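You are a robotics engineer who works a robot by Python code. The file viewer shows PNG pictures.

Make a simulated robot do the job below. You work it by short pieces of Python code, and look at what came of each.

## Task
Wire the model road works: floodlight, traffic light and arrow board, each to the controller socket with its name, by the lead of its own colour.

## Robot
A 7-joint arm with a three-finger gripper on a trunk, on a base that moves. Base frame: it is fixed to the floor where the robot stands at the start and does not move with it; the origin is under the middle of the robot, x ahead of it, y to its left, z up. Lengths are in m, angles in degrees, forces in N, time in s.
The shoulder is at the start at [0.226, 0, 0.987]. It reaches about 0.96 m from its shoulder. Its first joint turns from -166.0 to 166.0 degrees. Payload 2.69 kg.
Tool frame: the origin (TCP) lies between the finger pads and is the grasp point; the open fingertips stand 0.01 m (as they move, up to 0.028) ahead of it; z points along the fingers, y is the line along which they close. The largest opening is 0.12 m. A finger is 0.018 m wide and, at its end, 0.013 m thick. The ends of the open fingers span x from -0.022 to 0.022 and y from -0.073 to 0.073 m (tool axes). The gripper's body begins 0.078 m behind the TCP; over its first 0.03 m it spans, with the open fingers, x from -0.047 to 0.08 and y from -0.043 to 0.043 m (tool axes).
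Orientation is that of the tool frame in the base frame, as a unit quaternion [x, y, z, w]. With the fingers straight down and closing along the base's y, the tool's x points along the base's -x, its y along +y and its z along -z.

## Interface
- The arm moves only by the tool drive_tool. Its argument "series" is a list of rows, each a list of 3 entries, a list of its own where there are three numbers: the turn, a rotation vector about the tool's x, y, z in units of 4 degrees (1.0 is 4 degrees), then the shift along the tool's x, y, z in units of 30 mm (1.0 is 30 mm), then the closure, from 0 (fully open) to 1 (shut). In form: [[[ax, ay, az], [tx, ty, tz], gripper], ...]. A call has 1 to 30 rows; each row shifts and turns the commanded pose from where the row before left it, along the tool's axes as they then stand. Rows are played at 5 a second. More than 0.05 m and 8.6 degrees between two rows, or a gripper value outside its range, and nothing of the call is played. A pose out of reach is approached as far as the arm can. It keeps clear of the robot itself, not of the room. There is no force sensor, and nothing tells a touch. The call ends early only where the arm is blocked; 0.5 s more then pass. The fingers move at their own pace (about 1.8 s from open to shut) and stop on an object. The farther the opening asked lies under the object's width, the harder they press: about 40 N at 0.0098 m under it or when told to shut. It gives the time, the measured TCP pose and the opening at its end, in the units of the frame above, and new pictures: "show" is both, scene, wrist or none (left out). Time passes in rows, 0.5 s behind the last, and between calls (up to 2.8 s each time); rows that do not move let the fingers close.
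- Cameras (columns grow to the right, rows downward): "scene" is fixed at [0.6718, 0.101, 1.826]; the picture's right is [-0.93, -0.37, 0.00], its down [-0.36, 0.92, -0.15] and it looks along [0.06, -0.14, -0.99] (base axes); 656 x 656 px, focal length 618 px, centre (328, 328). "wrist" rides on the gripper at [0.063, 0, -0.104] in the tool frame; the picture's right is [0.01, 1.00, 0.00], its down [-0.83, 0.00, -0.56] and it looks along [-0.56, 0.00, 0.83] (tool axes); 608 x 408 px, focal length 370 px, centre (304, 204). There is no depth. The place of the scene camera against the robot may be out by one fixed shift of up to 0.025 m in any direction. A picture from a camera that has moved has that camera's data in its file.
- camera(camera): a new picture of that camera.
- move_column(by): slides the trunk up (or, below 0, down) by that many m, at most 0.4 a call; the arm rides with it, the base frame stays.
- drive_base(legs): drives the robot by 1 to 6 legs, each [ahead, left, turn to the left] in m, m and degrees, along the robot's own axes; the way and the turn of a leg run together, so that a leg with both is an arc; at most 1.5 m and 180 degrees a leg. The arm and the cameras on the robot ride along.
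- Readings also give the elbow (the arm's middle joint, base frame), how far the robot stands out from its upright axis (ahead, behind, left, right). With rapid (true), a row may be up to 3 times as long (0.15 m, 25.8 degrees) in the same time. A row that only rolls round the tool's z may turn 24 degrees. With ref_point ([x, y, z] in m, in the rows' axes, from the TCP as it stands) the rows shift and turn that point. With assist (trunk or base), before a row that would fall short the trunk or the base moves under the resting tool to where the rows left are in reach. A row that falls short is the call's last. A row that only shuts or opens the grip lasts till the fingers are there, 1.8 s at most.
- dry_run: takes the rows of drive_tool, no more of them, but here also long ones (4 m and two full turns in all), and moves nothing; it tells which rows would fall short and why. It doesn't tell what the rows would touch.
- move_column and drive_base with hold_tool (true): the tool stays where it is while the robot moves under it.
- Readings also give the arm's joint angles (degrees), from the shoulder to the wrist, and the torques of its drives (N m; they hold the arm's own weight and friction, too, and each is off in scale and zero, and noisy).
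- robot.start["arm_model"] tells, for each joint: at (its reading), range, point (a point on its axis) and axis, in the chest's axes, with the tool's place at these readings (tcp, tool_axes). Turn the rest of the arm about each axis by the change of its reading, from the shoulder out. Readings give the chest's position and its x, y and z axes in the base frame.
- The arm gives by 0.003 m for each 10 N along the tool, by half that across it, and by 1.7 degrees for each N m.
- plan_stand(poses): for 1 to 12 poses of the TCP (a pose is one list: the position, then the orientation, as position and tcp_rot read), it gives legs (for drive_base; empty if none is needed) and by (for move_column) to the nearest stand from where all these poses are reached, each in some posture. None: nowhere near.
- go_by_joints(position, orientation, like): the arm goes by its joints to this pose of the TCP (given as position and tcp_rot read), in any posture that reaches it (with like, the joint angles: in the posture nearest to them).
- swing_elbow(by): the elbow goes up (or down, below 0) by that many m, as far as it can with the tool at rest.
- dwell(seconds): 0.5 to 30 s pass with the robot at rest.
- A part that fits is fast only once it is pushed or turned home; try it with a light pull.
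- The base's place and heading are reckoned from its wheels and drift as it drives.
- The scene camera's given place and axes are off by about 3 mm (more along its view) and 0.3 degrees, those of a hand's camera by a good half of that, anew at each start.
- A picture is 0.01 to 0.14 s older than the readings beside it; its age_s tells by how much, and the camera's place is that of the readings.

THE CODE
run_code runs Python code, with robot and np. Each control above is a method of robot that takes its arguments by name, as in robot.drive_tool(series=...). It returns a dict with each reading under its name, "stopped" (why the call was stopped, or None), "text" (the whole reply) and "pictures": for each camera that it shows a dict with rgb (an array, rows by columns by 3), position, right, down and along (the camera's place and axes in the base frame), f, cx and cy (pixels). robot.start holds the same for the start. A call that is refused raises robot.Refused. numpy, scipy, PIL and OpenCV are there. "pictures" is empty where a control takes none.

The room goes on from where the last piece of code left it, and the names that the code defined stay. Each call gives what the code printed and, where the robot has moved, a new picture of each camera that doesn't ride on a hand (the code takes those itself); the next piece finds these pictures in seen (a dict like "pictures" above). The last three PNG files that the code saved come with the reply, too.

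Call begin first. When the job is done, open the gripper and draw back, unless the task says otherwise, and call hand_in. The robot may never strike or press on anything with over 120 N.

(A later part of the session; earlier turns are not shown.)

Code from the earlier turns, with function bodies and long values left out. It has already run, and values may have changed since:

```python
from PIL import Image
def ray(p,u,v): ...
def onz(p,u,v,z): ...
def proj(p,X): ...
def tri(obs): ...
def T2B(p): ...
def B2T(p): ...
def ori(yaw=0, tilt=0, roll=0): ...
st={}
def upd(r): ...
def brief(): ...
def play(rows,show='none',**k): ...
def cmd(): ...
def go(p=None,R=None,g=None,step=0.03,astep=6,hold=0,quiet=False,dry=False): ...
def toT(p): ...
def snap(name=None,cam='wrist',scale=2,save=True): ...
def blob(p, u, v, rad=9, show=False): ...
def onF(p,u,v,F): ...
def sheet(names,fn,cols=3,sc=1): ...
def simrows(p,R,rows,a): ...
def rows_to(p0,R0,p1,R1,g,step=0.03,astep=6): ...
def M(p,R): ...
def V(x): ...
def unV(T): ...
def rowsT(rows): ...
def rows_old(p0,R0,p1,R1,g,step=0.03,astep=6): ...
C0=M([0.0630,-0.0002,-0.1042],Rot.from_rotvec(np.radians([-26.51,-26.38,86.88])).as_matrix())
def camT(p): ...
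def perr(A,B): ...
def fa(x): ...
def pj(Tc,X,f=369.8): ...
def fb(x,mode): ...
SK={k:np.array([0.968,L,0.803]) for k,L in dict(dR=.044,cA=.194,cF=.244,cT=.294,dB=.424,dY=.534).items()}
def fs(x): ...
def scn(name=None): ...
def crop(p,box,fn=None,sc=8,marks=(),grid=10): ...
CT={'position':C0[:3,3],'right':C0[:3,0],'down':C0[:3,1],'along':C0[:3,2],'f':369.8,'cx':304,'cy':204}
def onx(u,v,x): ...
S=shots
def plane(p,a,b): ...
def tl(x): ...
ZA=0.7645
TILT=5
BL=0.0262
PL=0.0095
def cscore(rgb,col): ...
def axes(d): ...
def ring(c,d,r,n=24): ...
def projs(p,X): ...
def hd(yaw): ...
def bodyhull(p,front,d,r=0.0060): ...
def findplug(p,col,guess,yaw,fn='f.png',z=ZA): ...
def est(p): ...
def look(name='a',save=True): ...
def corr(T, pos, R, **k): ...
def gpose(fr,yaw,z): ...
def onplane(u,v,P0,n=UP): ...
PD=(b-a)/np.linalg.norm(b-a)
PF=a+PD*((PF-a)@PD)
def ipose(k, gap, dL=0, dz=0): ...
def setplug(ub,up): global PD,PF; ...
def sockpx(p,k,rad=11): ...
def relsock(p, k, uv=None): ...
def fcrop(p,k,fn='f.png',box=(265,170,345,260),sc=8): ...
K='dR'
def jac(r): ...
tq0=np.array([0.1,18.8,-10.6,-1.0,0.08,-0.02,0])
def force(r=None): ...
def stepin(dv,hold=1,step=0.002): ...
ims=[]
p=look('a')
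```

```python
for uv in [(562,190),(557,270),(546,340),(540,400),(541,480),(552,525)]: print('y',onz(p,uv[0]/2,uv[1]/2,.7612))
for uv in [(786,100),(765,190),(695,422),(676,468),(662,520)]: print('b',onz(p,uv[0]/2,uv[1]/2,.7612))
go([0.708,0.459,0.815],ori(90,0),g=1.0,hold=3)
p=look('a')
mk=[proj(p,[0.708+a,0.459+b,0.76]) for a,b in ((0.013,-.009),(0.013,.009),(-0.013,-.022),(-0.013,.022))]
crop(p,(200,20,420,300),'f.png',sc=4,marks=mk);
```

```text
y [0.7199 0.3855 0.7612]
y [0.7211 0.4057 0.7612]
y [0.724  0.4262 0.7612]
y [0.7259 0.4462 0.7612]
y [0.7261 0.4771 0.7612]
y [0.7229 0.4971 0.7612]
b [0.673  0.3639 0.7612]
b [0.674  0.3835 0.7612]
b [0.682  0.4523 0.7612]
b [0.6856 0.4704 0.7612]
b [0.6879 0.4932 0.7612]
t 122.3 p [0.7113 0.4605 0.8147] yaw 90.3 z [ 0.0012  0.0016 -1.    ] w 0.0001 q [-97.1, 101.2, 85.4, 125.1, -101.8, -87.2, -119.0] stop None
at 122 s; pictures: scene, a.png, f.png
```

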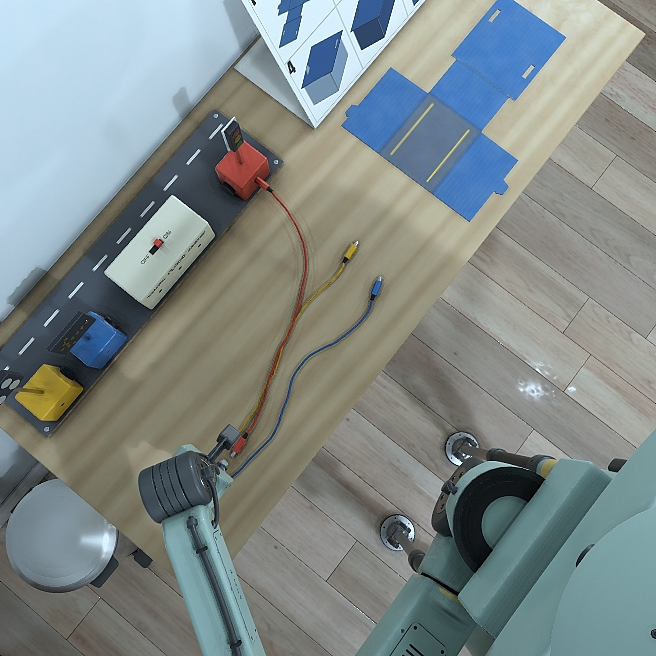

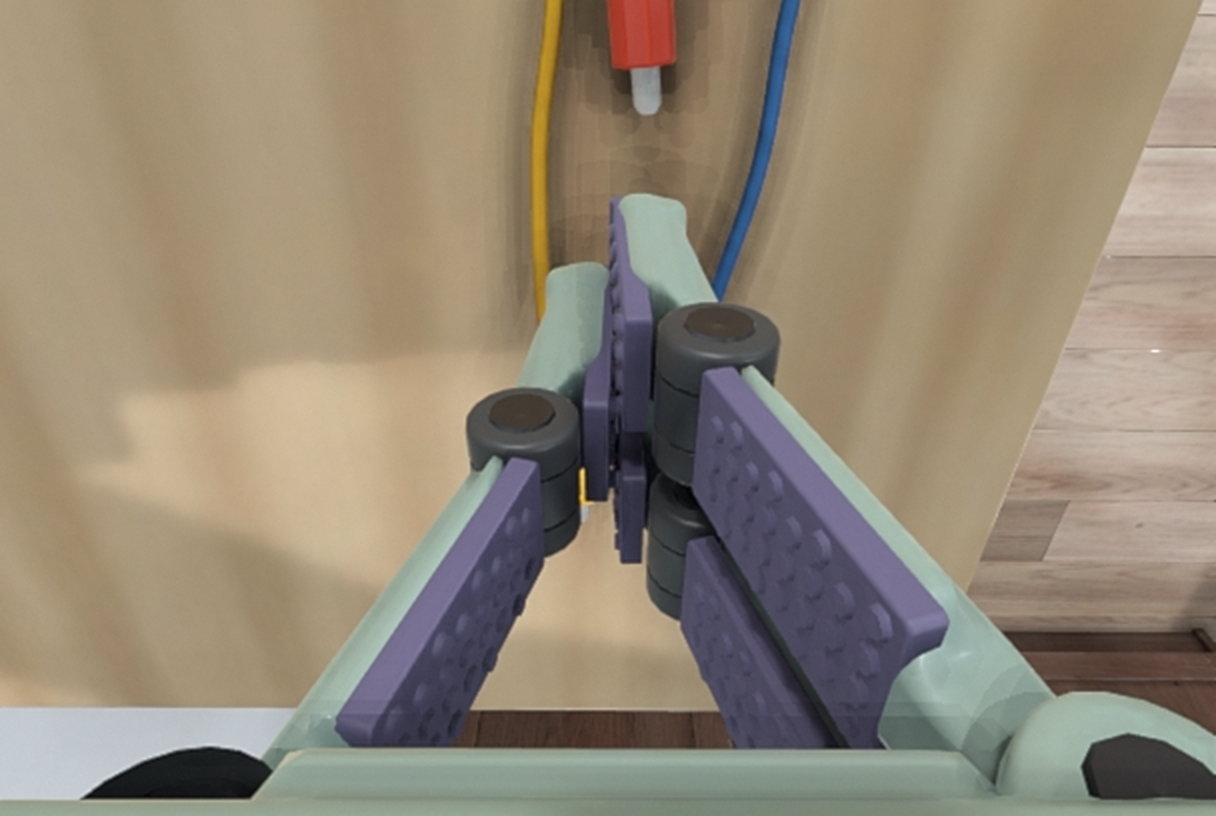

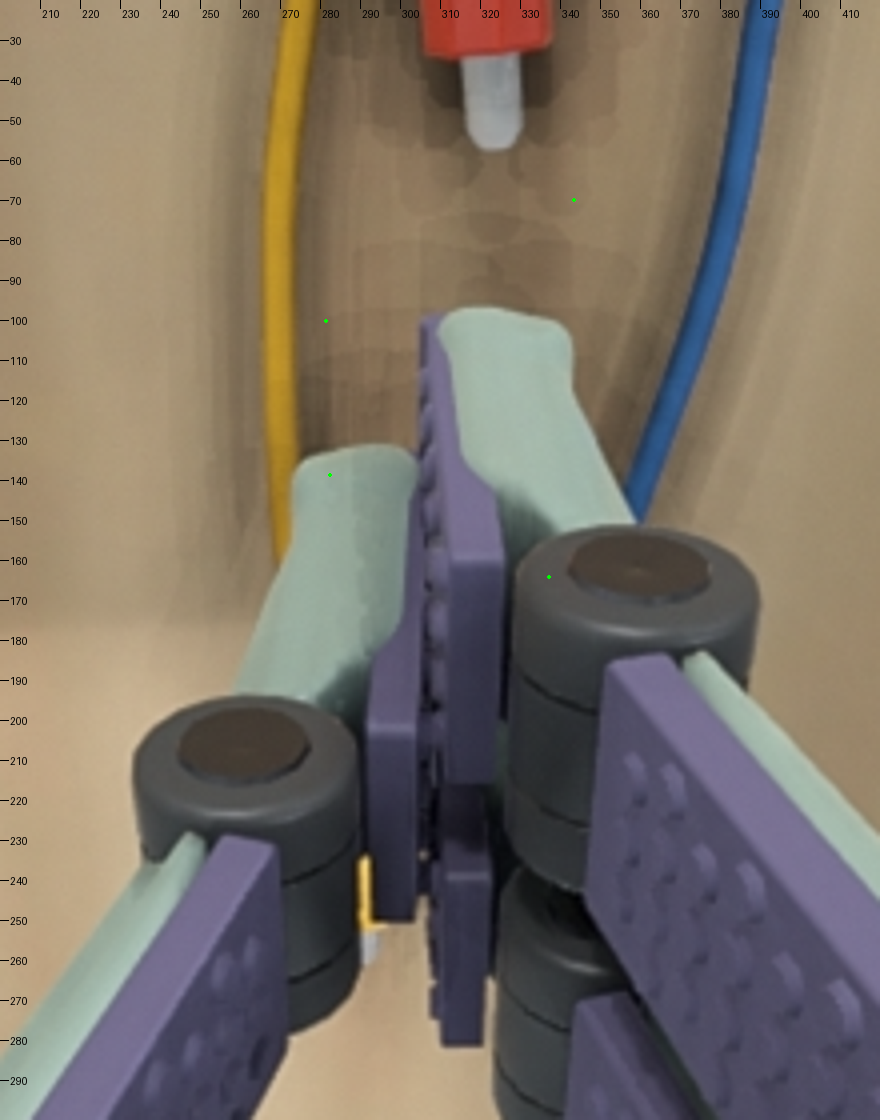

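```python
corr(p['T'],[0.7075,0.459,0.792],ori(90,0),step=0.006,hold=2)
p=look('a',False); print(p['T'][:3,3],st['r']['joint torques'])
corr(p['T'],[0.7075,0.459,0.7886],ori(90,0),step=0.003,hold=1); print(st['r']['joint torques'])
go(cmd()[0]+[0.04,0,0],step=0.005,hold=1); print(st['r']['joint torques'])
go(cmd()[0]+[-0.004,0,0.0],step=0.005,quiet=True)
go(cmd()[0]+[0,0,0.03],step=0.01,quiet=True)
go(*gpose(np.array([0.7046,0.4213,ZA]),96,0.815),g=0.76,hold=3)
p=look('a'); fr,yw=findplug(p,'r',[.707,.409],96)
```

```text
t 123.6 p [0.7066 0.4579 0.7916] yaw 90.3 z [ 0.0012  0.0016 -1.    ] w 0.0001 q [-97.4, 99.6, 88.1, 126.6, -98.8, -85.8, -119.9] stop None
[0.706  0.4579 0.7928] [0.0, 13.37, -9.61, -1.18, -0.06, -0.13, -0.05]
t 124.4 p [0.7082 0.4596 0.7873] yaw 90.3 z [ 0.0012  0.0016 -1.    ] w 0.0001 q [-97.0, 100.2, 88.8, 126.2, -98.9, -84.9, -119.8] stop None
[-0.24, 12.59, -9.24, -1.15, 0.05, 0.0, -0.07]
t 126.3 p [0.7479 0.4592 0.7876] yaw 90.3 z [ 0.0012  0.0016 -1.    ] w 0.0001 q [-90.8, 99.6, 89.5, 119.7, -98.6, -85.7, -119.5] stop None
[-0.17, 14.12, -10.01, -0.96, -0.05, -0.06, -0.11]
t 129.1 p [0.7106 0.3973 0.8111] yaw 96.1 z [-0.0105  0.0858 -0.9963] w 0.0288 q [-89.2, 105.6, 86.1, 131.8, -100.9, -86.2, -139.1] stop None
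plug front [0.7046 0.4212 0.7645] yaw 96.4 r 0.0062 med res 0.13
at 129 s; pictures: scene, a.png, f.png
```

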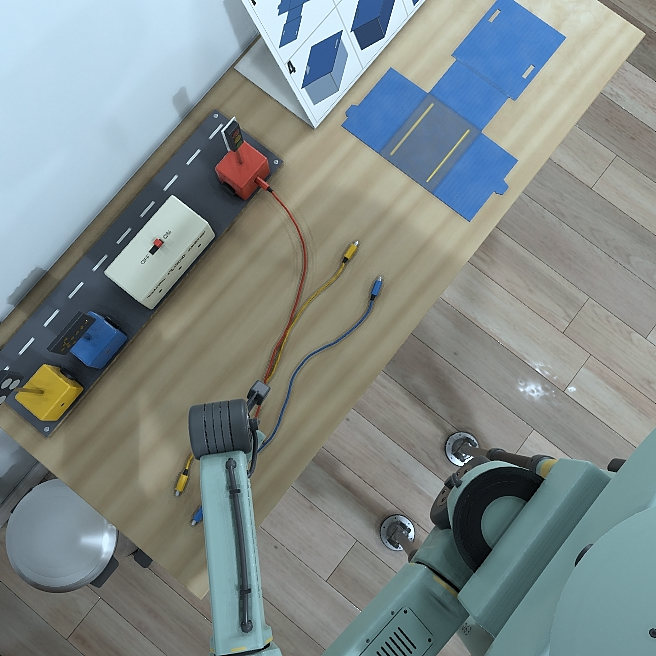

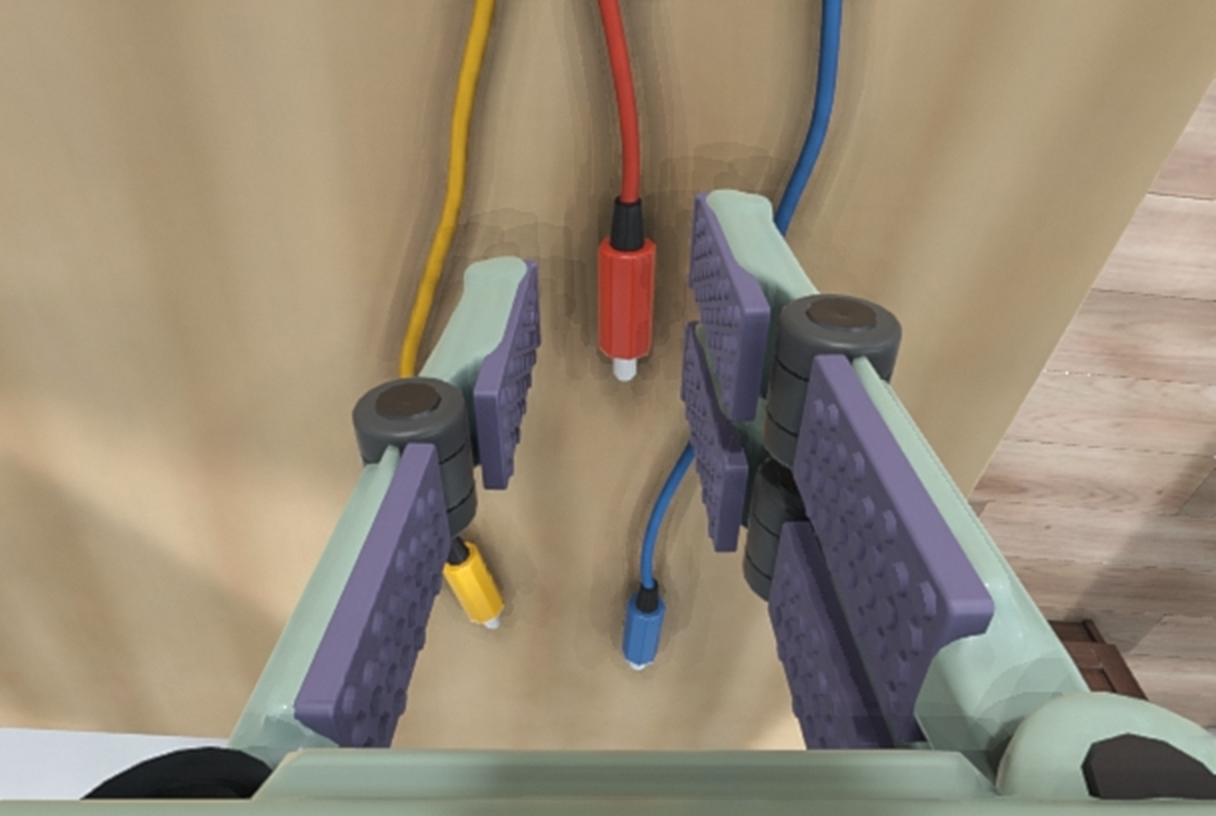

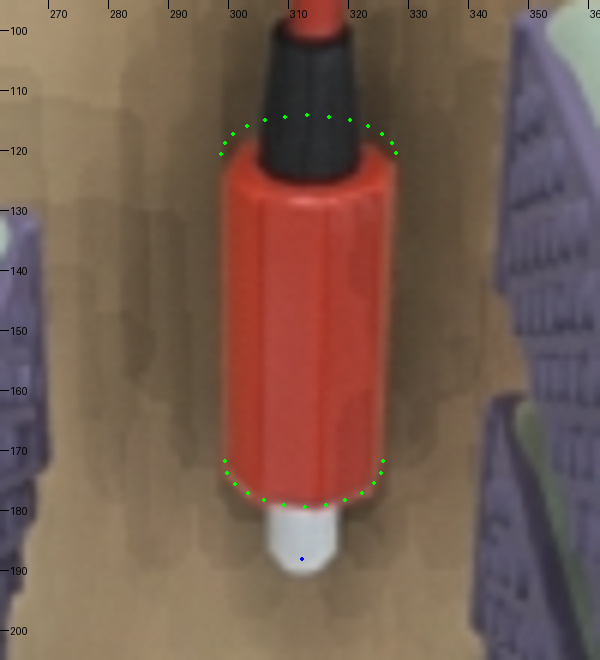

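```python
def descend(col,fr,yw,T,g=0.8):
    corr(T,*gpose(fr,yw,0.797),g=g,step=0.005,hold=2,quiet=True)
    p=look('a',False); fr,yw=findplug(p,col,fr-hd(yw)*BL/2,yw,fn=None); T=p['T']; print(T[:3,3],gpose(fr,yw,0.7895)[0])
    corr(T,*gpose(fr,yw,0.7895),step=0.003,hold=2,quiet=True)
    p=look('a'); fr,yw=findplug(p,col,fr-hd(yw)*BL/2,yw,fn=None); T=p['T']; print(T[:3,3],gpose(fr,yw,0.7895)[0])
    print('plug front in tool',(np.linalg.inv(T)@np.r_[fr,1])[:3],st['r']['joint torques'])
    return fr,yw,p
fr,yw,p=descend('r',fr,yw,p['T'])
```

```text
plug front [0.7035 0.4211 0.7645] yaw 96.7 r 0.0063 med res 0.14
[0.7074 0.3943 0.7997] [0.7074 0.3956 0.7895]
plug front [0.7046 0.4217 0.7645] yaw 96.0 r 0.0062 med res 0.15
[0.7078 0.3976 0.79  ] [0.7083 0.3962 0.7895]
plug front in tool [-0.0221  0.0004  0.0275] [0.18, 11.99, -8.14, -1.54, 0.0, -0.04, -0.01]
at 132 s; pictures: scene, a.png
```

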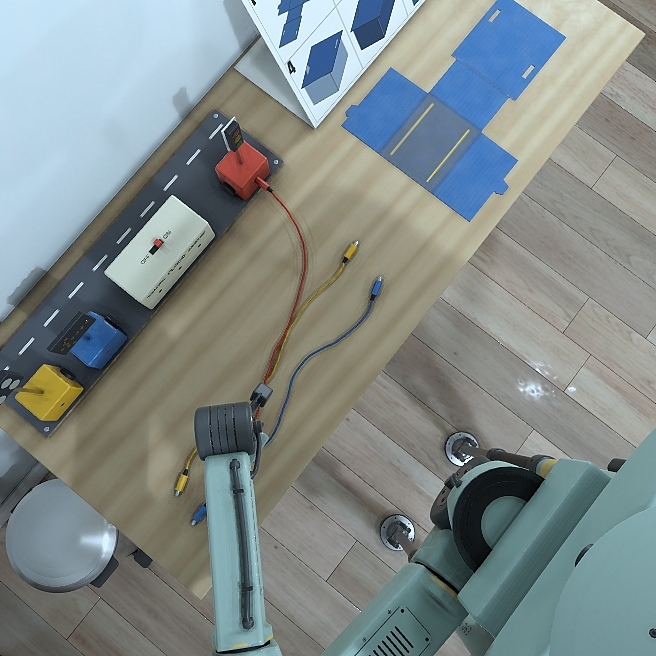

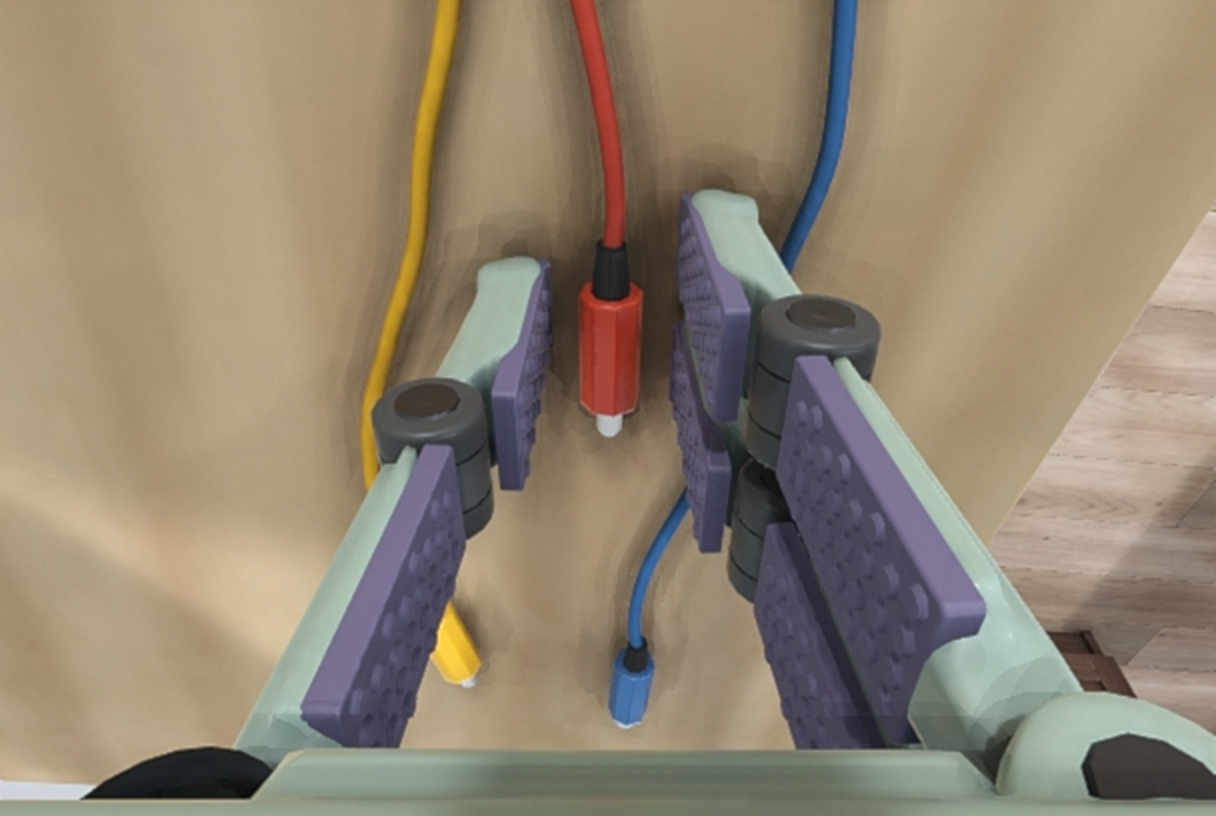

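```python
def grab(col,fr,yw,shift=0.0,dz=0.0):
    global PF,PD
    if shift or dz: go(cmd()[0]+hd(yw)*shift+[0,0,dz],hold=1,quiet=True)
    go(g=0.87,hold=1,quiet=True); go(g=1.0,hold=3)
    p=look('held0',False); T=p['T']; fr,yw=findplug(p,col,fr-hd(yw)*BL/2,yw,fn=None)
    PF=(np.linalg.inv(T)@np.r_[fr,1])[:3]; PD=T[:3,:3].T@hd(yw); print(T[:3,3],PF,PD)
    go(cmd()[0]-hd(yw)*0.003+[0,0,0.04],step=0.01,hold=2)
    p=look('a',False)
    Image.fromarray(np.hstack([np.array(crop(S[n],(255,90,355,230),sc=6)) for n in ('held0','a')])).save('f.png')
    return p
p=grab('r',fr,yw,shift=-0.001,dz=-0.0004)
```

```text
t 134.8 p [0.7082 0.3951 0.79  ] yaw 96.6 z [-0.0097  0.0874 -0.9961] w 0.012 q [-88.9, 104.1, 89.1, 133.0, -97.8, -84.9, -140.7] stop None
plug front [0.7047 0.4213 0.7645] yaw 94.9 r 0.0065 med res 0.20
[0.7086 0.395  0.7903] [-0.0242  0.0009  0.0281] [-0.9957 -0.0288  0.0881]
t 136.3 p [0.7057 0.3932 0.831 ] yaw 96.6 z [-0.0097  0.0874 -0.9961] w 0.012 q [-89.9, 106.4, 83.4, 132.2, -103.3, -87.6, -139.7] stop None
at 136 s; pictures: scene, f.png
```

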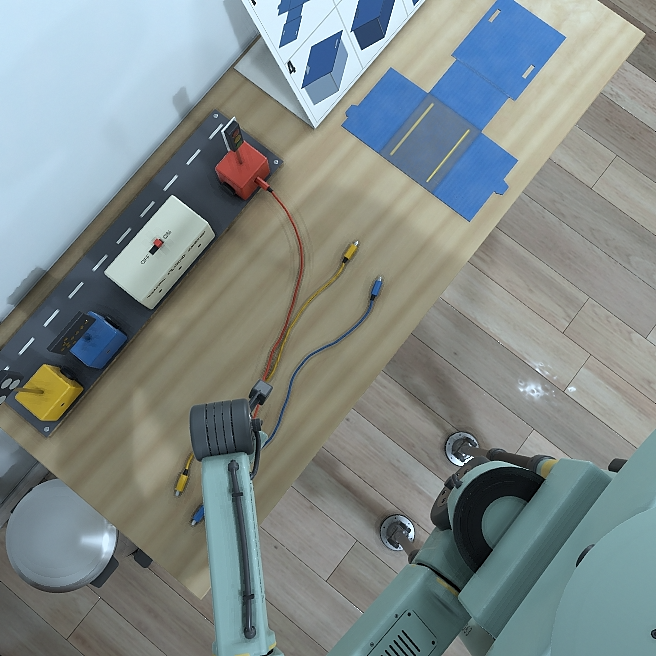

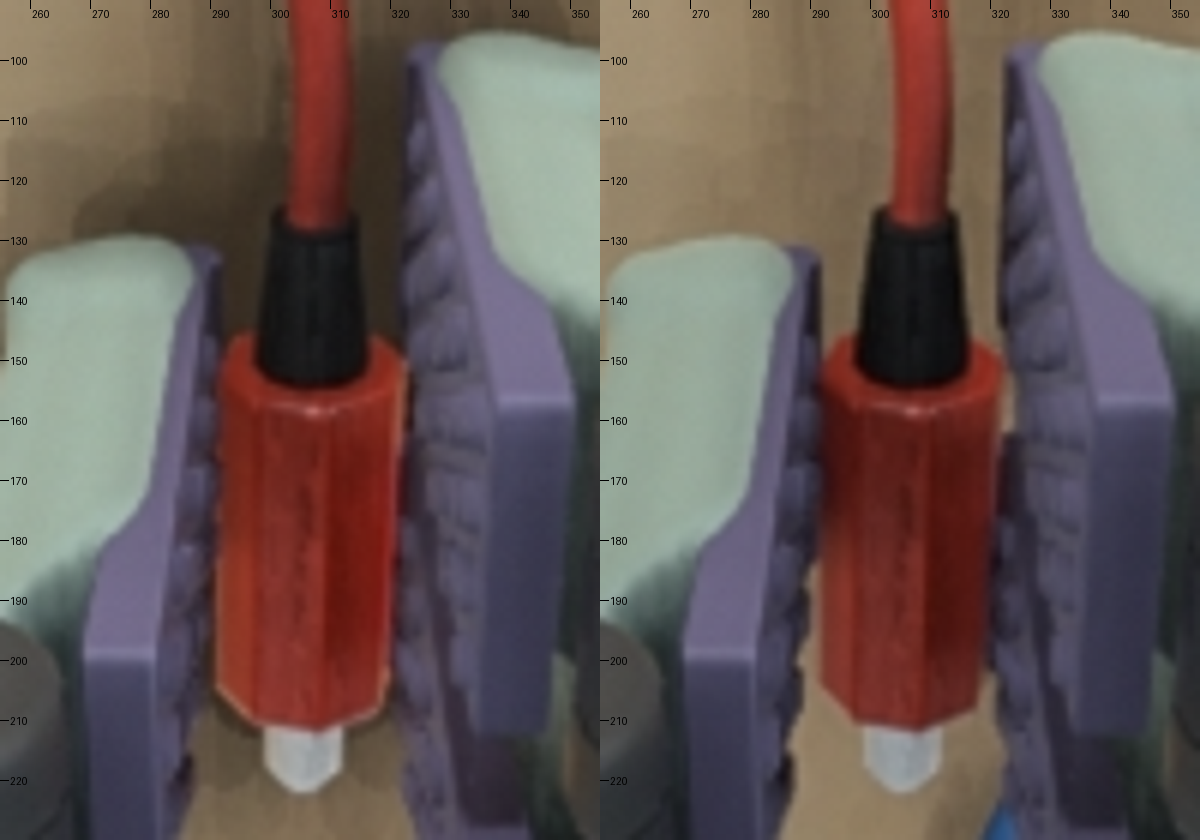

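```python
for k in SK: SK[k][0]=0.9692; SK[k][2]=0.802
def reheight(z):
    # slide the plug estimate along the camera ray to this tool z
    global PF
    o=C0[:3,3]; PF=o+(PF-o)*(z-o[2])/(PF[2]-o[2])
reheight(0.0276); setplug(307.1,305.2)
K='cT'
go([0.77,0.35,0.86],ori(55,TILT),step=0.015,astep=5,quiet=True)
go([0.87,0.294,0.85],ori(0,TILT),step=0.015,astep=5,quiet=True)
q,R=ipose(K,0.02); go(q,R,step=0.01,hold=3)
p=look('a'); crop(p,(255,110,355,270),'f.png',sc=6,marks=[proj(p,SK[K]),(*proj(CT,PF+PD*PL),(0,0,255))]); d=relsock(p,K)
```

```text
PF [-0.0239  0.0009  0.0276] PD [-0.9961 -0.0117  0.0871]
t 142.8 p [0.9152 0.2933 0.8246] yaw 0.8 z [ 0.0881  0.0058 -0.9961] w 0.012 q [-55.8, 97.6, 86.0, 99.9, -94.3, -89.2, -45.7] stop None
sock px [304.7236 250.0642] [14. 10.] pred [304.3473 251.5726] socket-tip mm [17.9726  0.1686  2.0487] plug dir [1.     0.0007 0.0016]
at 143 s; pictures: scene, a.png, f.png
```

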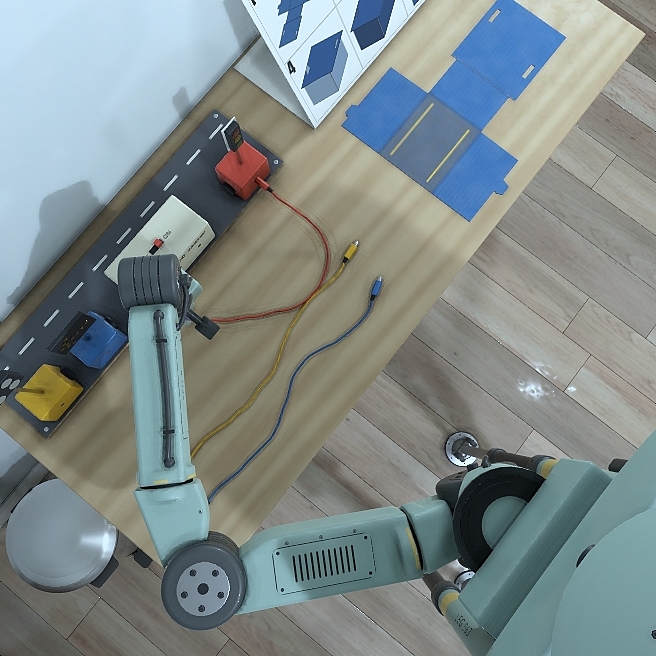

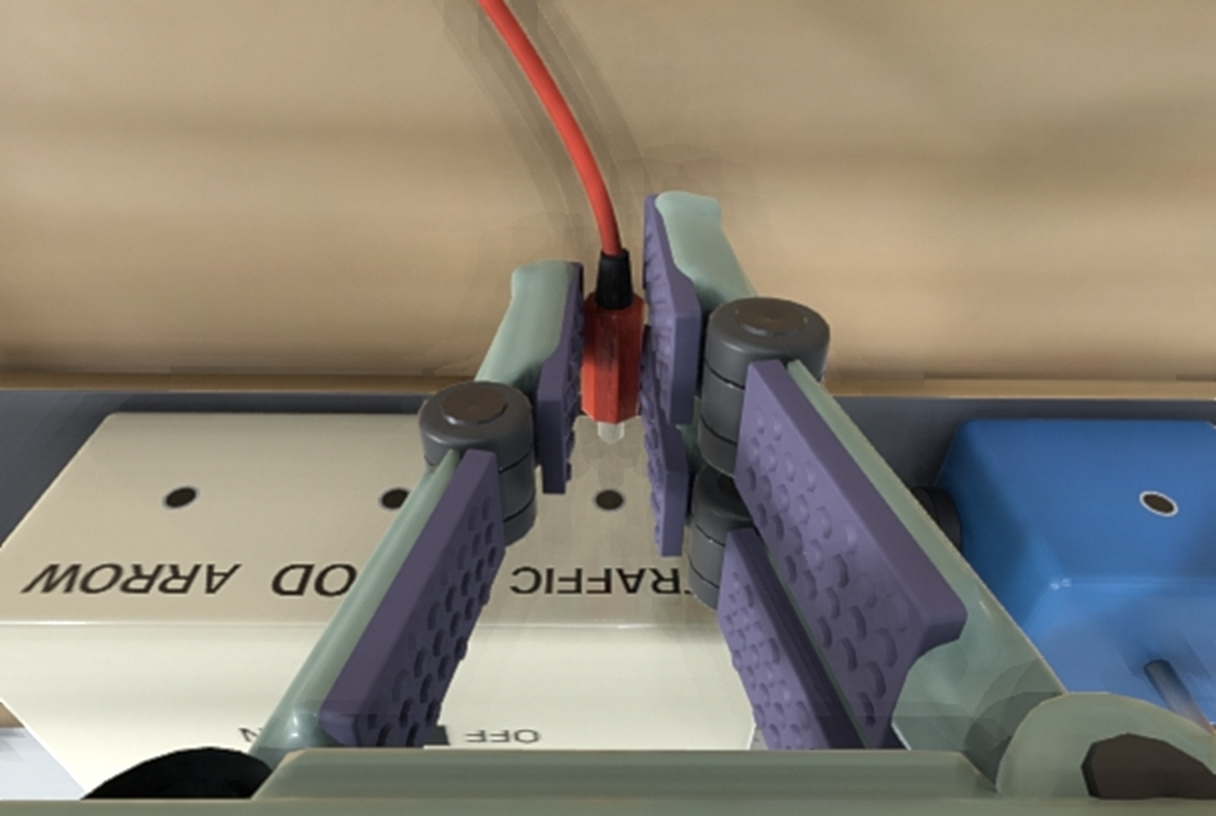

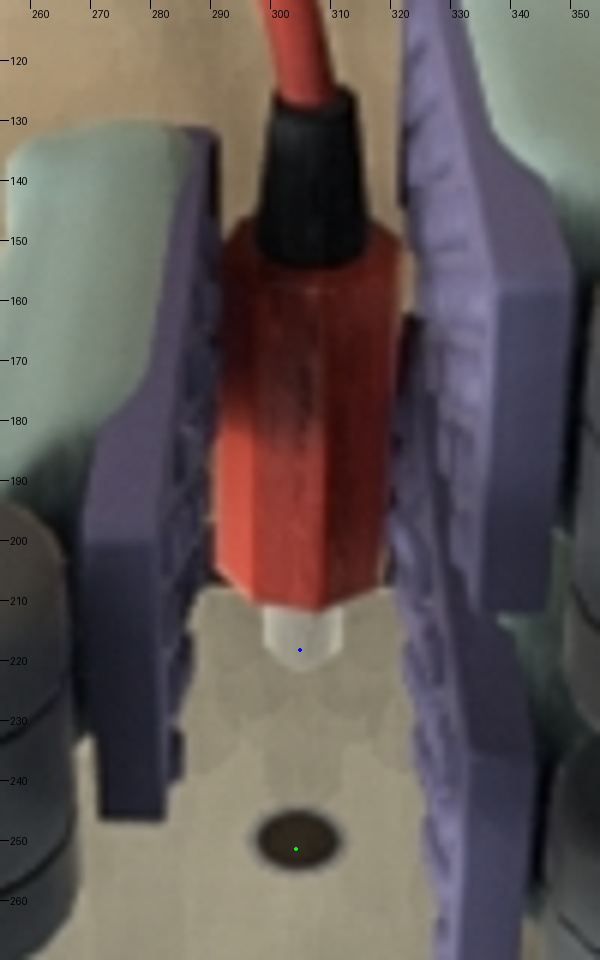

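```python
def approach(K,d):
    global tq0
    E=[];TQ=[];ims=[]; tgt=cmd()[0]+d
    for gap in (0.012,0.009,0.0065,0.0045):
        r=go(tgt-[gap,0,0],step=0.003,hold=2,quiet=True); p=look('a',False); d=relsock(p,K); TQ.append(r['joint torques'])
        E.append(cmd()[0]+d); w=np.array([1,1.5,2,3][:len(E)]); tgt=(np.array(E)*w[:,None]).sum(0)/w.sum(); ims.append(fcrop(p,K,None,sc=4))
    tq0=np.mean(TQ[1:],0); print('targets',(np.array(E)-tgt)*1000)
    for gap in (0.002,0.0):
        p=stepin(tgt-[gap,0,0]-cmd()[0]); ims.append(fcrop(p,K,None,sc=6))
    Image.fromarray(np.hstack(ims[-2:])).save('f.png')
    return tgt
tgt=approach(K,d)
```

```text
sock px [304.3679 235.5415] [14.     9.375] pred [302.537  235.4769] socket-tip mm [11.9029 -0.0981 -1.4202] plug dir [1.     0.0002 0.0019]
sock px [304.6187 231.3458] [14.     8.875] pred [302.5707 231.5941] socket-tip mm [ 8.3324 -0.0463 -0.4632] plug dir [1.     0.0006 0.0018]
sock px [303.9592 228.0722] [14.25  9.25] pred [303.957 229.344] socket-tip mm [ 5.7861 -0.3954  0.0934] plug dir [1.     0.0003 0.0007]
sock px [304.5398 225.1903] [14.375  8.375] pred [303.6504 225.4497] socket-tip mm [ 3.8205 -0.1675  0.328 ] plug dir [1.     0.0006 0.0022]
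targets [[ 0.9897  0.2705  0.1052]
 [ 0.322   0.2242 -0.358 ]
 [-0.1248 -0.1527 -0.0794]
 [-0.4077 -0.1005  0.1968]]
tip-sock mm [-2.6  1.4 -0.7] meas-cmd [ 2.5  1.4 -1.3  0.2 -0.1  0. ] F [ 0.2  0.1 -0.2] 0.012 None
tip-sock mm [-0.5  0.4  0.1] meas-cmd [ 2.6  0.5 -0.4  0.2 -0.1  0. ] F [ 0.1 -0.1  0. ] 0.012 None
at 148 s; pictures: scene, f.png
```

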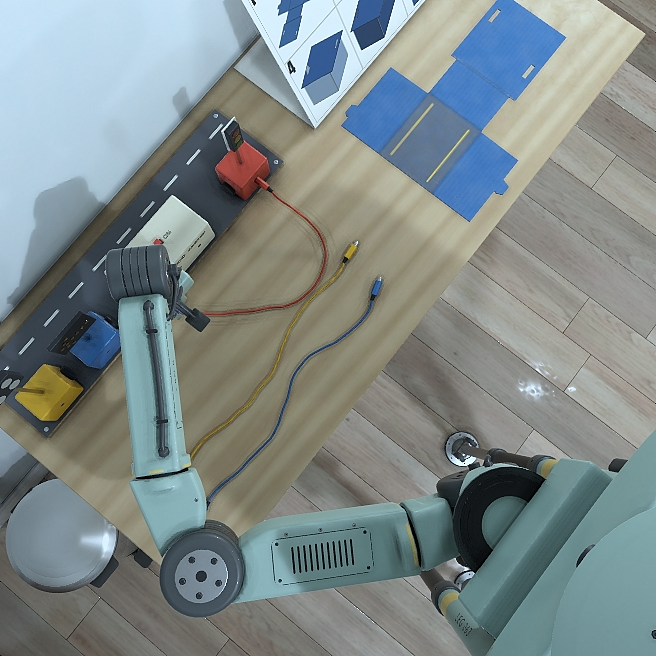

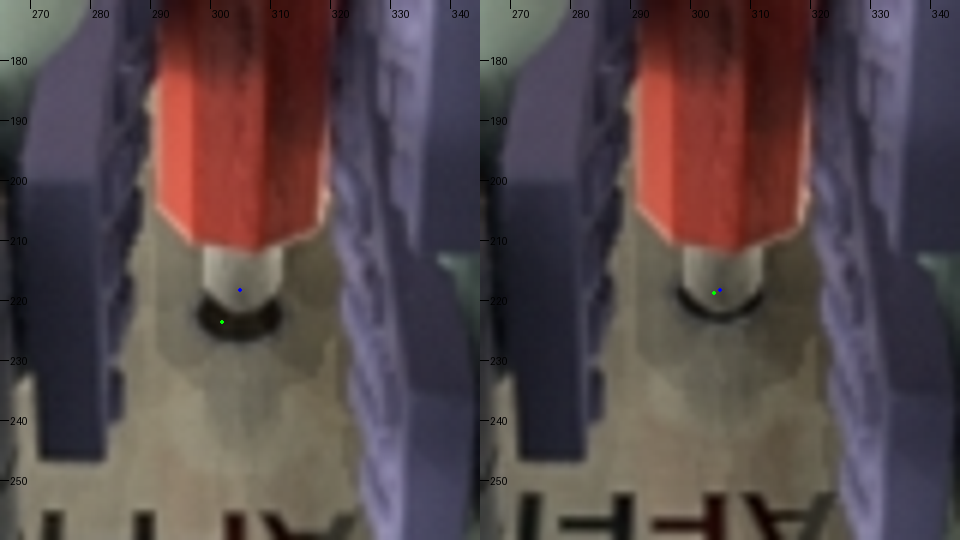

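```python
def insert(K,n=12):
    ims=[];dv=np.array([0.002,0,0])
    for i in range(n):
        p=stepin(dv); F=p['F']; dep=p['tip'][0]; ims.append(fcrop(p,K,None,sc=4))
        dv=np.array([0.002,0,-np.clip(F[2]*0.00022,-.001,.001) if abs(F[2])>2 else 0])
        if F[0]>13 and dep<0.005: print('resists early'); break
        if F[0]>17: print('stop force'); break
        if st['r']['stopped']: break
    while len(ims)%4: ims.append(np.array(ims[0])*0)
    Image.fromarray(np.vstack([np.hstack(ims[i:i+4]) for i in range(0,len(ims),4)])).save('f.png')
    return p
p=insert(K)
```

```text
tip-sock mm [ 1.2  1.5 -1.3] meas-cmd [ 2.4  1.6 -1.8  0.2  0.1  0. ] F [ 2.4 -0.6  0.6] 0.012 None
tip-sock mm [ 2.1  0.9 -0.5] meas-cmd [ 1.3  1.1 -1.   0.2  0.1 -0. ] F [3.6 0.1 0.3] 0.012 None
tip-sock mm [ 3.7  1.2 -0.6] meas-cmd [ 0.9  1.4 -0.9  0.   0.2 -0.1] F [5.2 0.9 0.5] 0.012 None
tip-sock mm [ 3.   1.1 -1.1] meas-cmd [-1.7  1.3 -1.4  0.1  0.3 -0.1] F [ 8.3  0.8 -1.5] 0.012 None
tip-sock mm [ 6.9  0.9 -0.4] meas-cmd [ 0.1  1.1 -0.8  0.1  0.3 -0. ] F [ 8.2 -1.1 -1.5] 0.012 None
tip-sock mm [ 8.4  0.6 -0.7] meas-cmd [-0.3  0.8 -1.   0.2  0.4 -0.1] F [ 9.4 -1.  -1.6] 0.012 None
tip-sock mm [ 8.4  0.6 -0.7] meas-cmd [-2.2  0.8 -0.9  0.2  0.5 -0.1] F [12.6  0.3 -1.8] 0.012 None
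tip-sock mm [ 8.6  0.7 -0.8] meas-cmd [-3.8  0.7 -0.7  0.3  1.   0.1] F [20.5 -1.3  0.4] 0.012 None
stop force
at 152 s; pictures: scene, f.png
```

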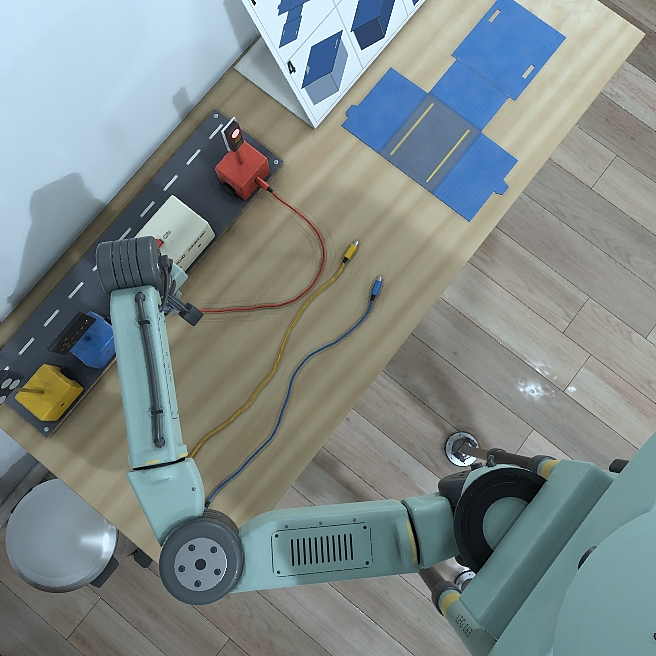

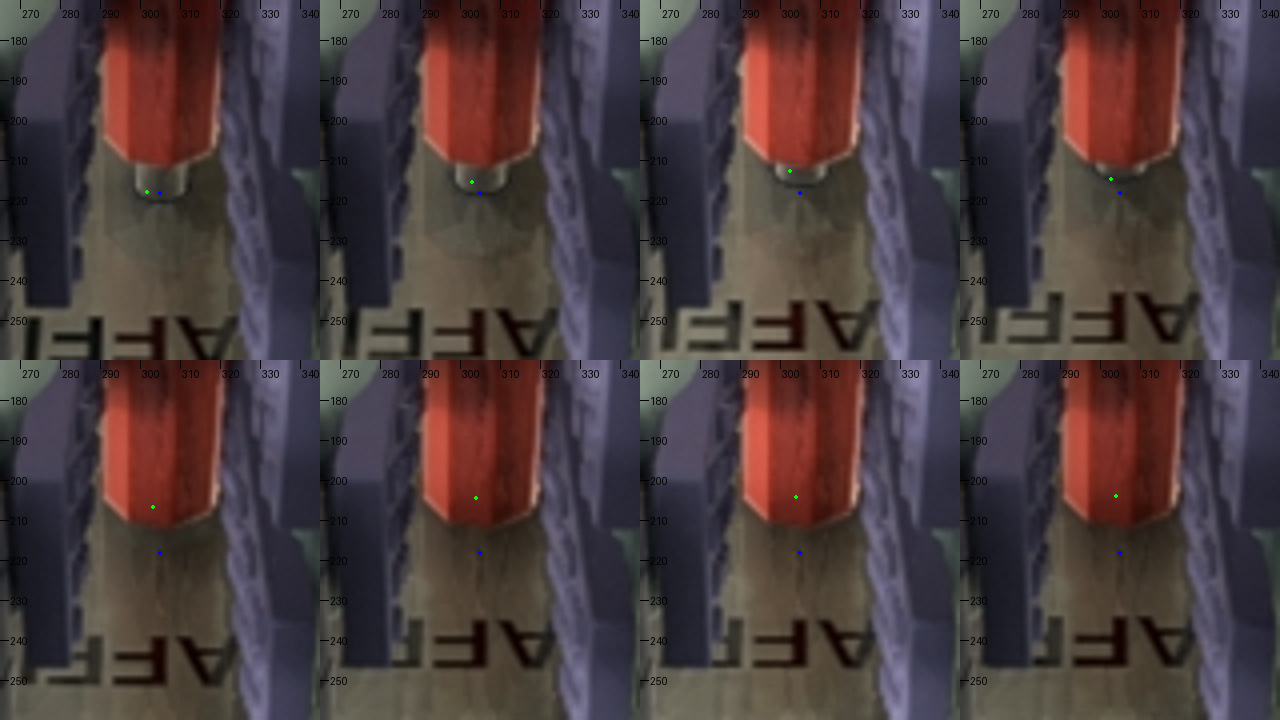

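```python
def finish(K,p):
    ims=[fcrop(p,K,None,sc=4)]
    x0=cmd()[0][0]
    p=stepin([-p['F'][0]/2900,0,0]); 
    for i in range(3):
        if p['F'][0]<-2.5: break
        p=stepin([-0.0012,0,0],hold=2)
    ims.append(fcrop(p,K,None,sc=4))
    p=stepin([x0-0.001-cmd()[0][0],0,0]); ims.append(fcrop(p,K,None,sc=4))
    p=stepin([-(p['F'][0]-2)/2900,0,0])
    go(g=0.78,hold=3,quiet=True); p=look('a',False); ims.append(fcrop(p,K,None,sc=4))
    Image.fromarray(np.hstack(ims)).save('f.png')
    go(cmd()[0]+[-0.006,0,0.03],step=0.008,quiet=True)
    go(cmd()[0]+[-0.025,0,0.02],step=0.015,hold=1)
    return look('a')
p=finish(K,p)
```

```text
tip-sock mm [ 9.3  0.4 -0.6] meas-cmd [ 3.5  0.5 -1.2  0.2 -0.1  0.1] F [ 0.9 -0.4  0.5] 0.012 None
tip-sock mm [ 8.7 -0.1 -0.3] meas-cmd [ 3.9 -0.2 -1.1  0.3 -0.4  0.2] F [-4.3 -1.7  0.7] 0.012 None
tip-sock mm [ 9.4  0.2 -0.1] meas-cmd [-2.3  0.4 -0.4  0.2  0.4 -0.1] F [12.3 -0.1 -2.2] 0.012 None
tip-sock mm [ 8.8  0.5 -0.9] meas-cmd [ 0.4  0.6 -1.4  0.2 -0.1  0.1] F [ 1.  -0.5  0.4] 0.012 None
t 159.1 p [0.9121 0.2931 0.8787] yaw 0.6 z [ 0.0903  0.0041 -0.9959] w 0.026 q [-55.8, 101.1, 81.4, 98.3, -98.5, -93.3, -45.0] stop None
at 159 s; pictures: scene, f.png, a.png
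```

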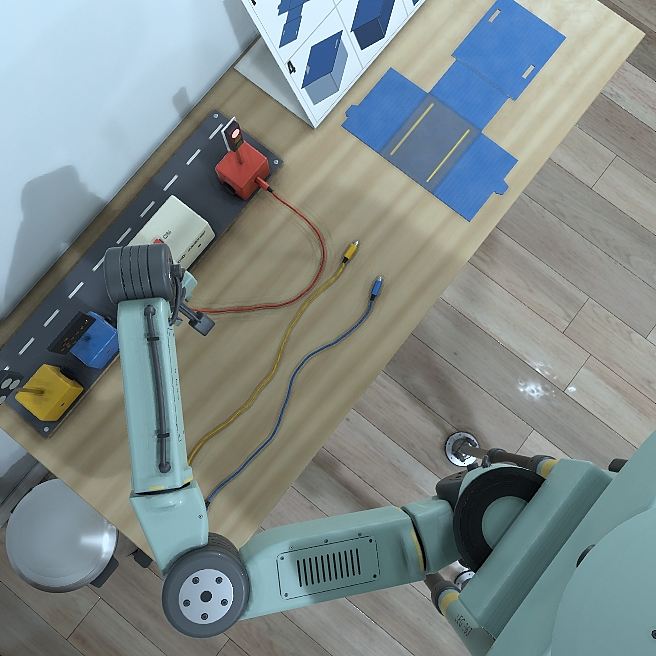

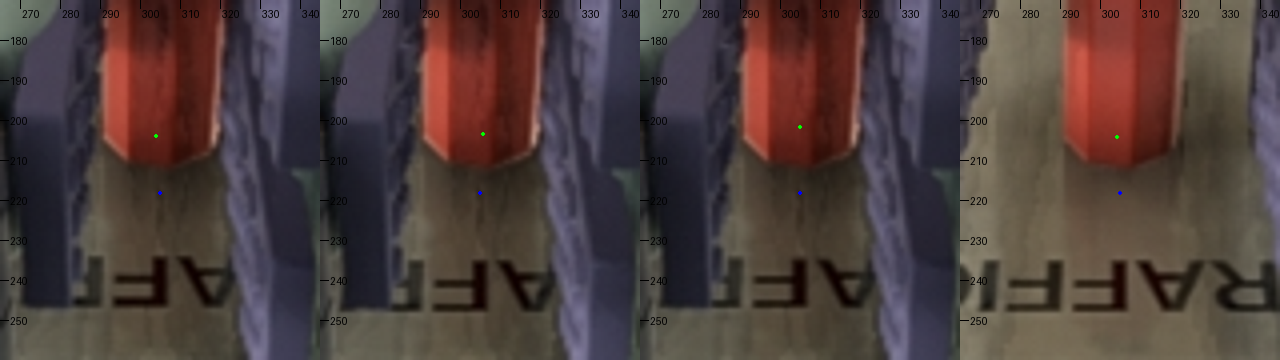

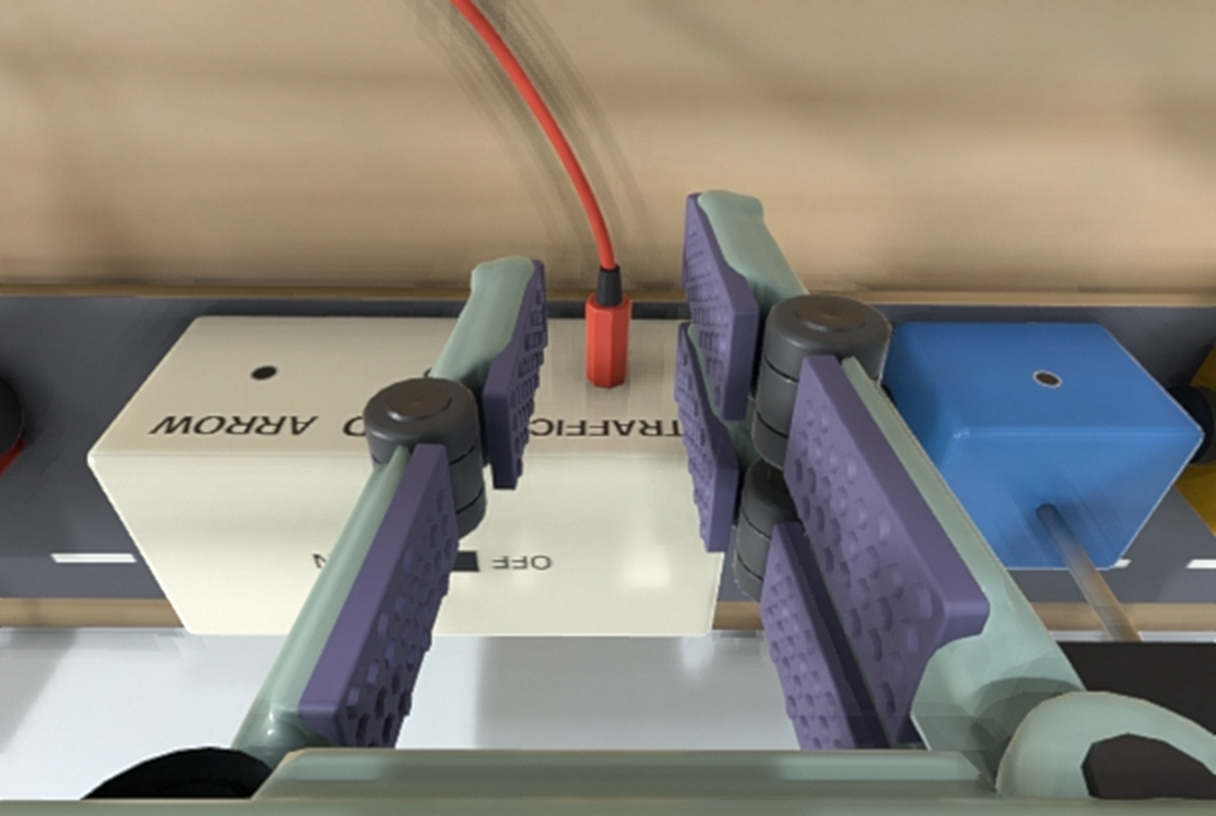

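```python
go([0.80,0.12,0.87],ori(-60,TILT),g=0.76,quiet=True)
go(*gpose(np.array([0.7698,0.0204,ZA]),-83,0.815),hold=2)
p=look('a'); fr,yw=findplug(p,'y',[.768,.034],-83)
```

```text
t 163.2 p [0.7694 0.0462 0.8134] yaw -83.0 z [ 0.0117 -0.0885 -0.996 ] w 0.0289 q [-34.7, 93.9, 83.0, 118.4, -96.6, -89.1, -1.7] stop None
plug front [0.7705 0.0195 0.7645] yaw -84.3 r 0.0057 med res 0.07
at 163 s; pictures: scene, a.png, f.png
```

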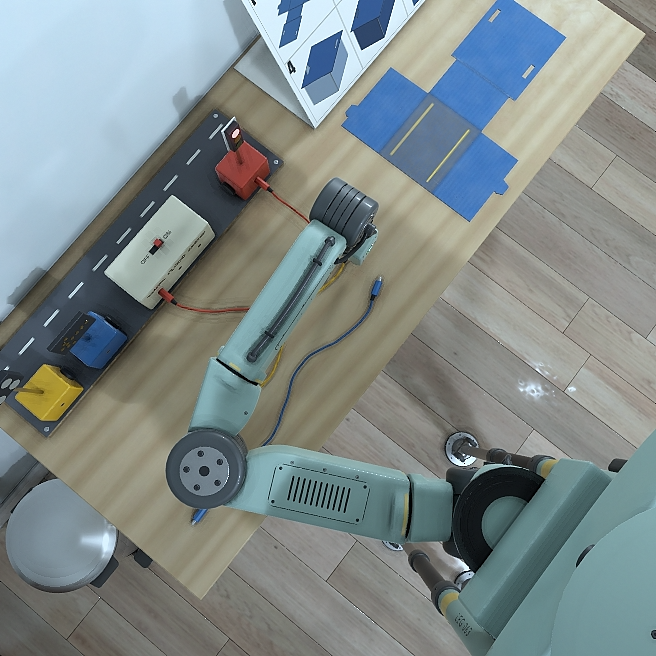

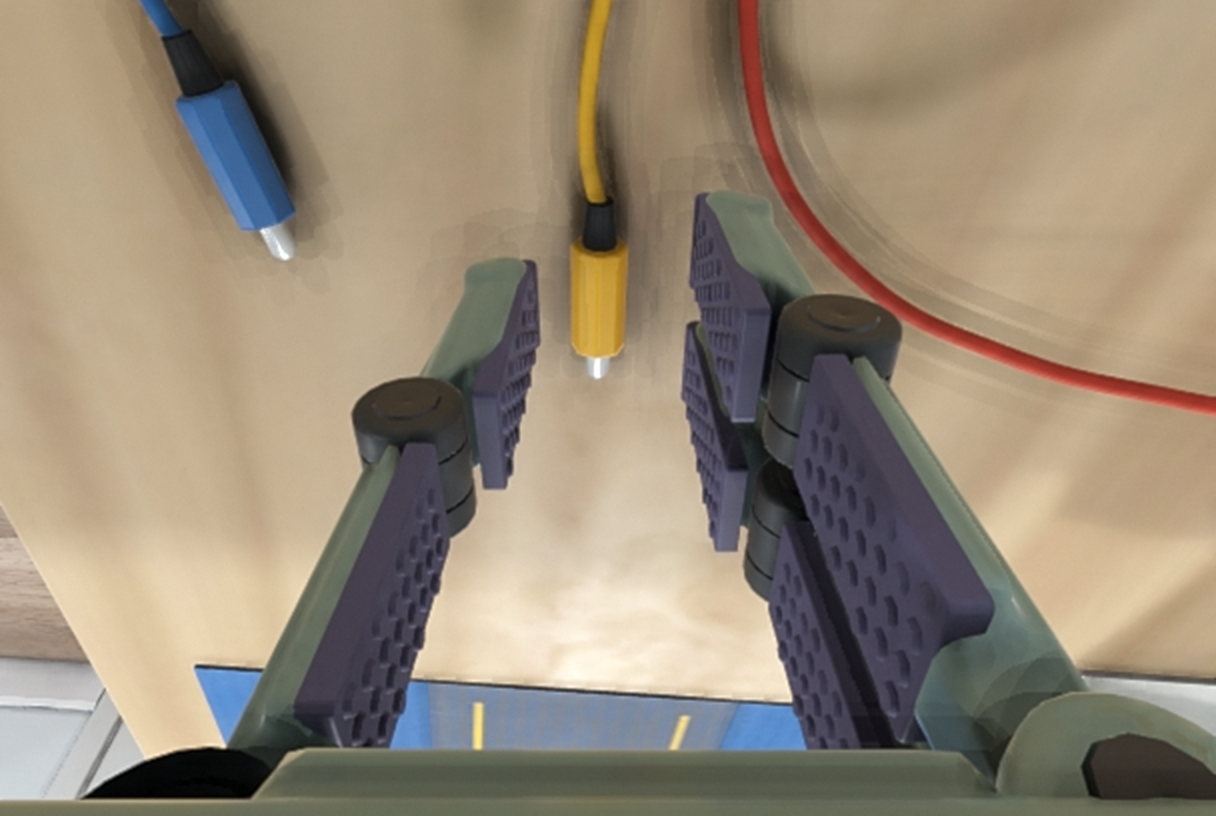

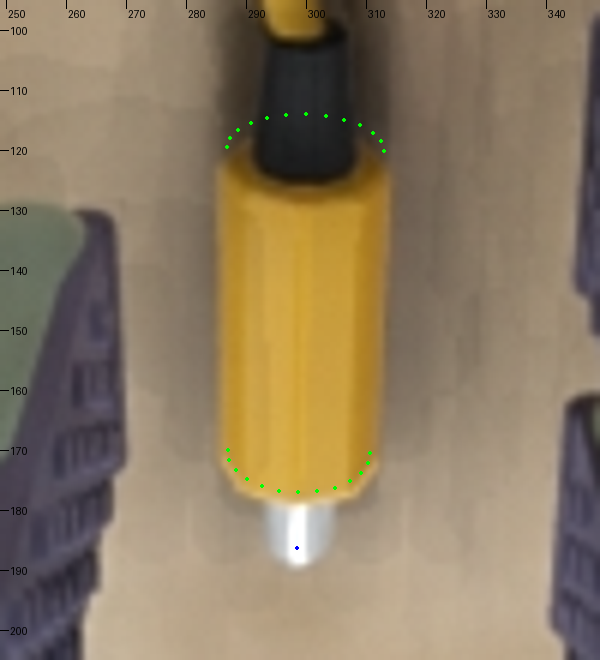

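```python
def cscore(rgb,col):
    a=rgb.astype(float)+5; R,G,B=a[...,0],a[...,1],a[...,2]
    if col=='r': return (R-G)/(R+G)-0.22
    if col=='y': return (G-B)/(G+B)-0.28
    if col=='b': return (B-R)/(B+R)-0.10
fr,yw=findplug(p,'y',[.768,.034],-83,fn=None)
fr,yw,p=descend('y',fr,yw,p['T'])
```

```text
plug front [0.7706 0.0192 0.7645] yaw -84.1 r 0.0059 med res 0.08
plug front [0.7715 0.0198 0.7645] yaw -84.3 r 0.0058 med res 0.08
[0.7669 0.0447 0.7962] [0.7681 0.0454 0.7895]
plug front [0.7713 0.0206 0.7645] yaw -84.4 r 0.0058 med res 0.10
[0.767  0.0459 0.7896] [0.7679 0.0462 0.7895]
plug front in tool [-0.0233  0.0017  0.0273] [0.37, 13.82, -9.76, 0.23, -0.04, 0.05, -0.05]
at 166 s; pictures: scene, a.png
```

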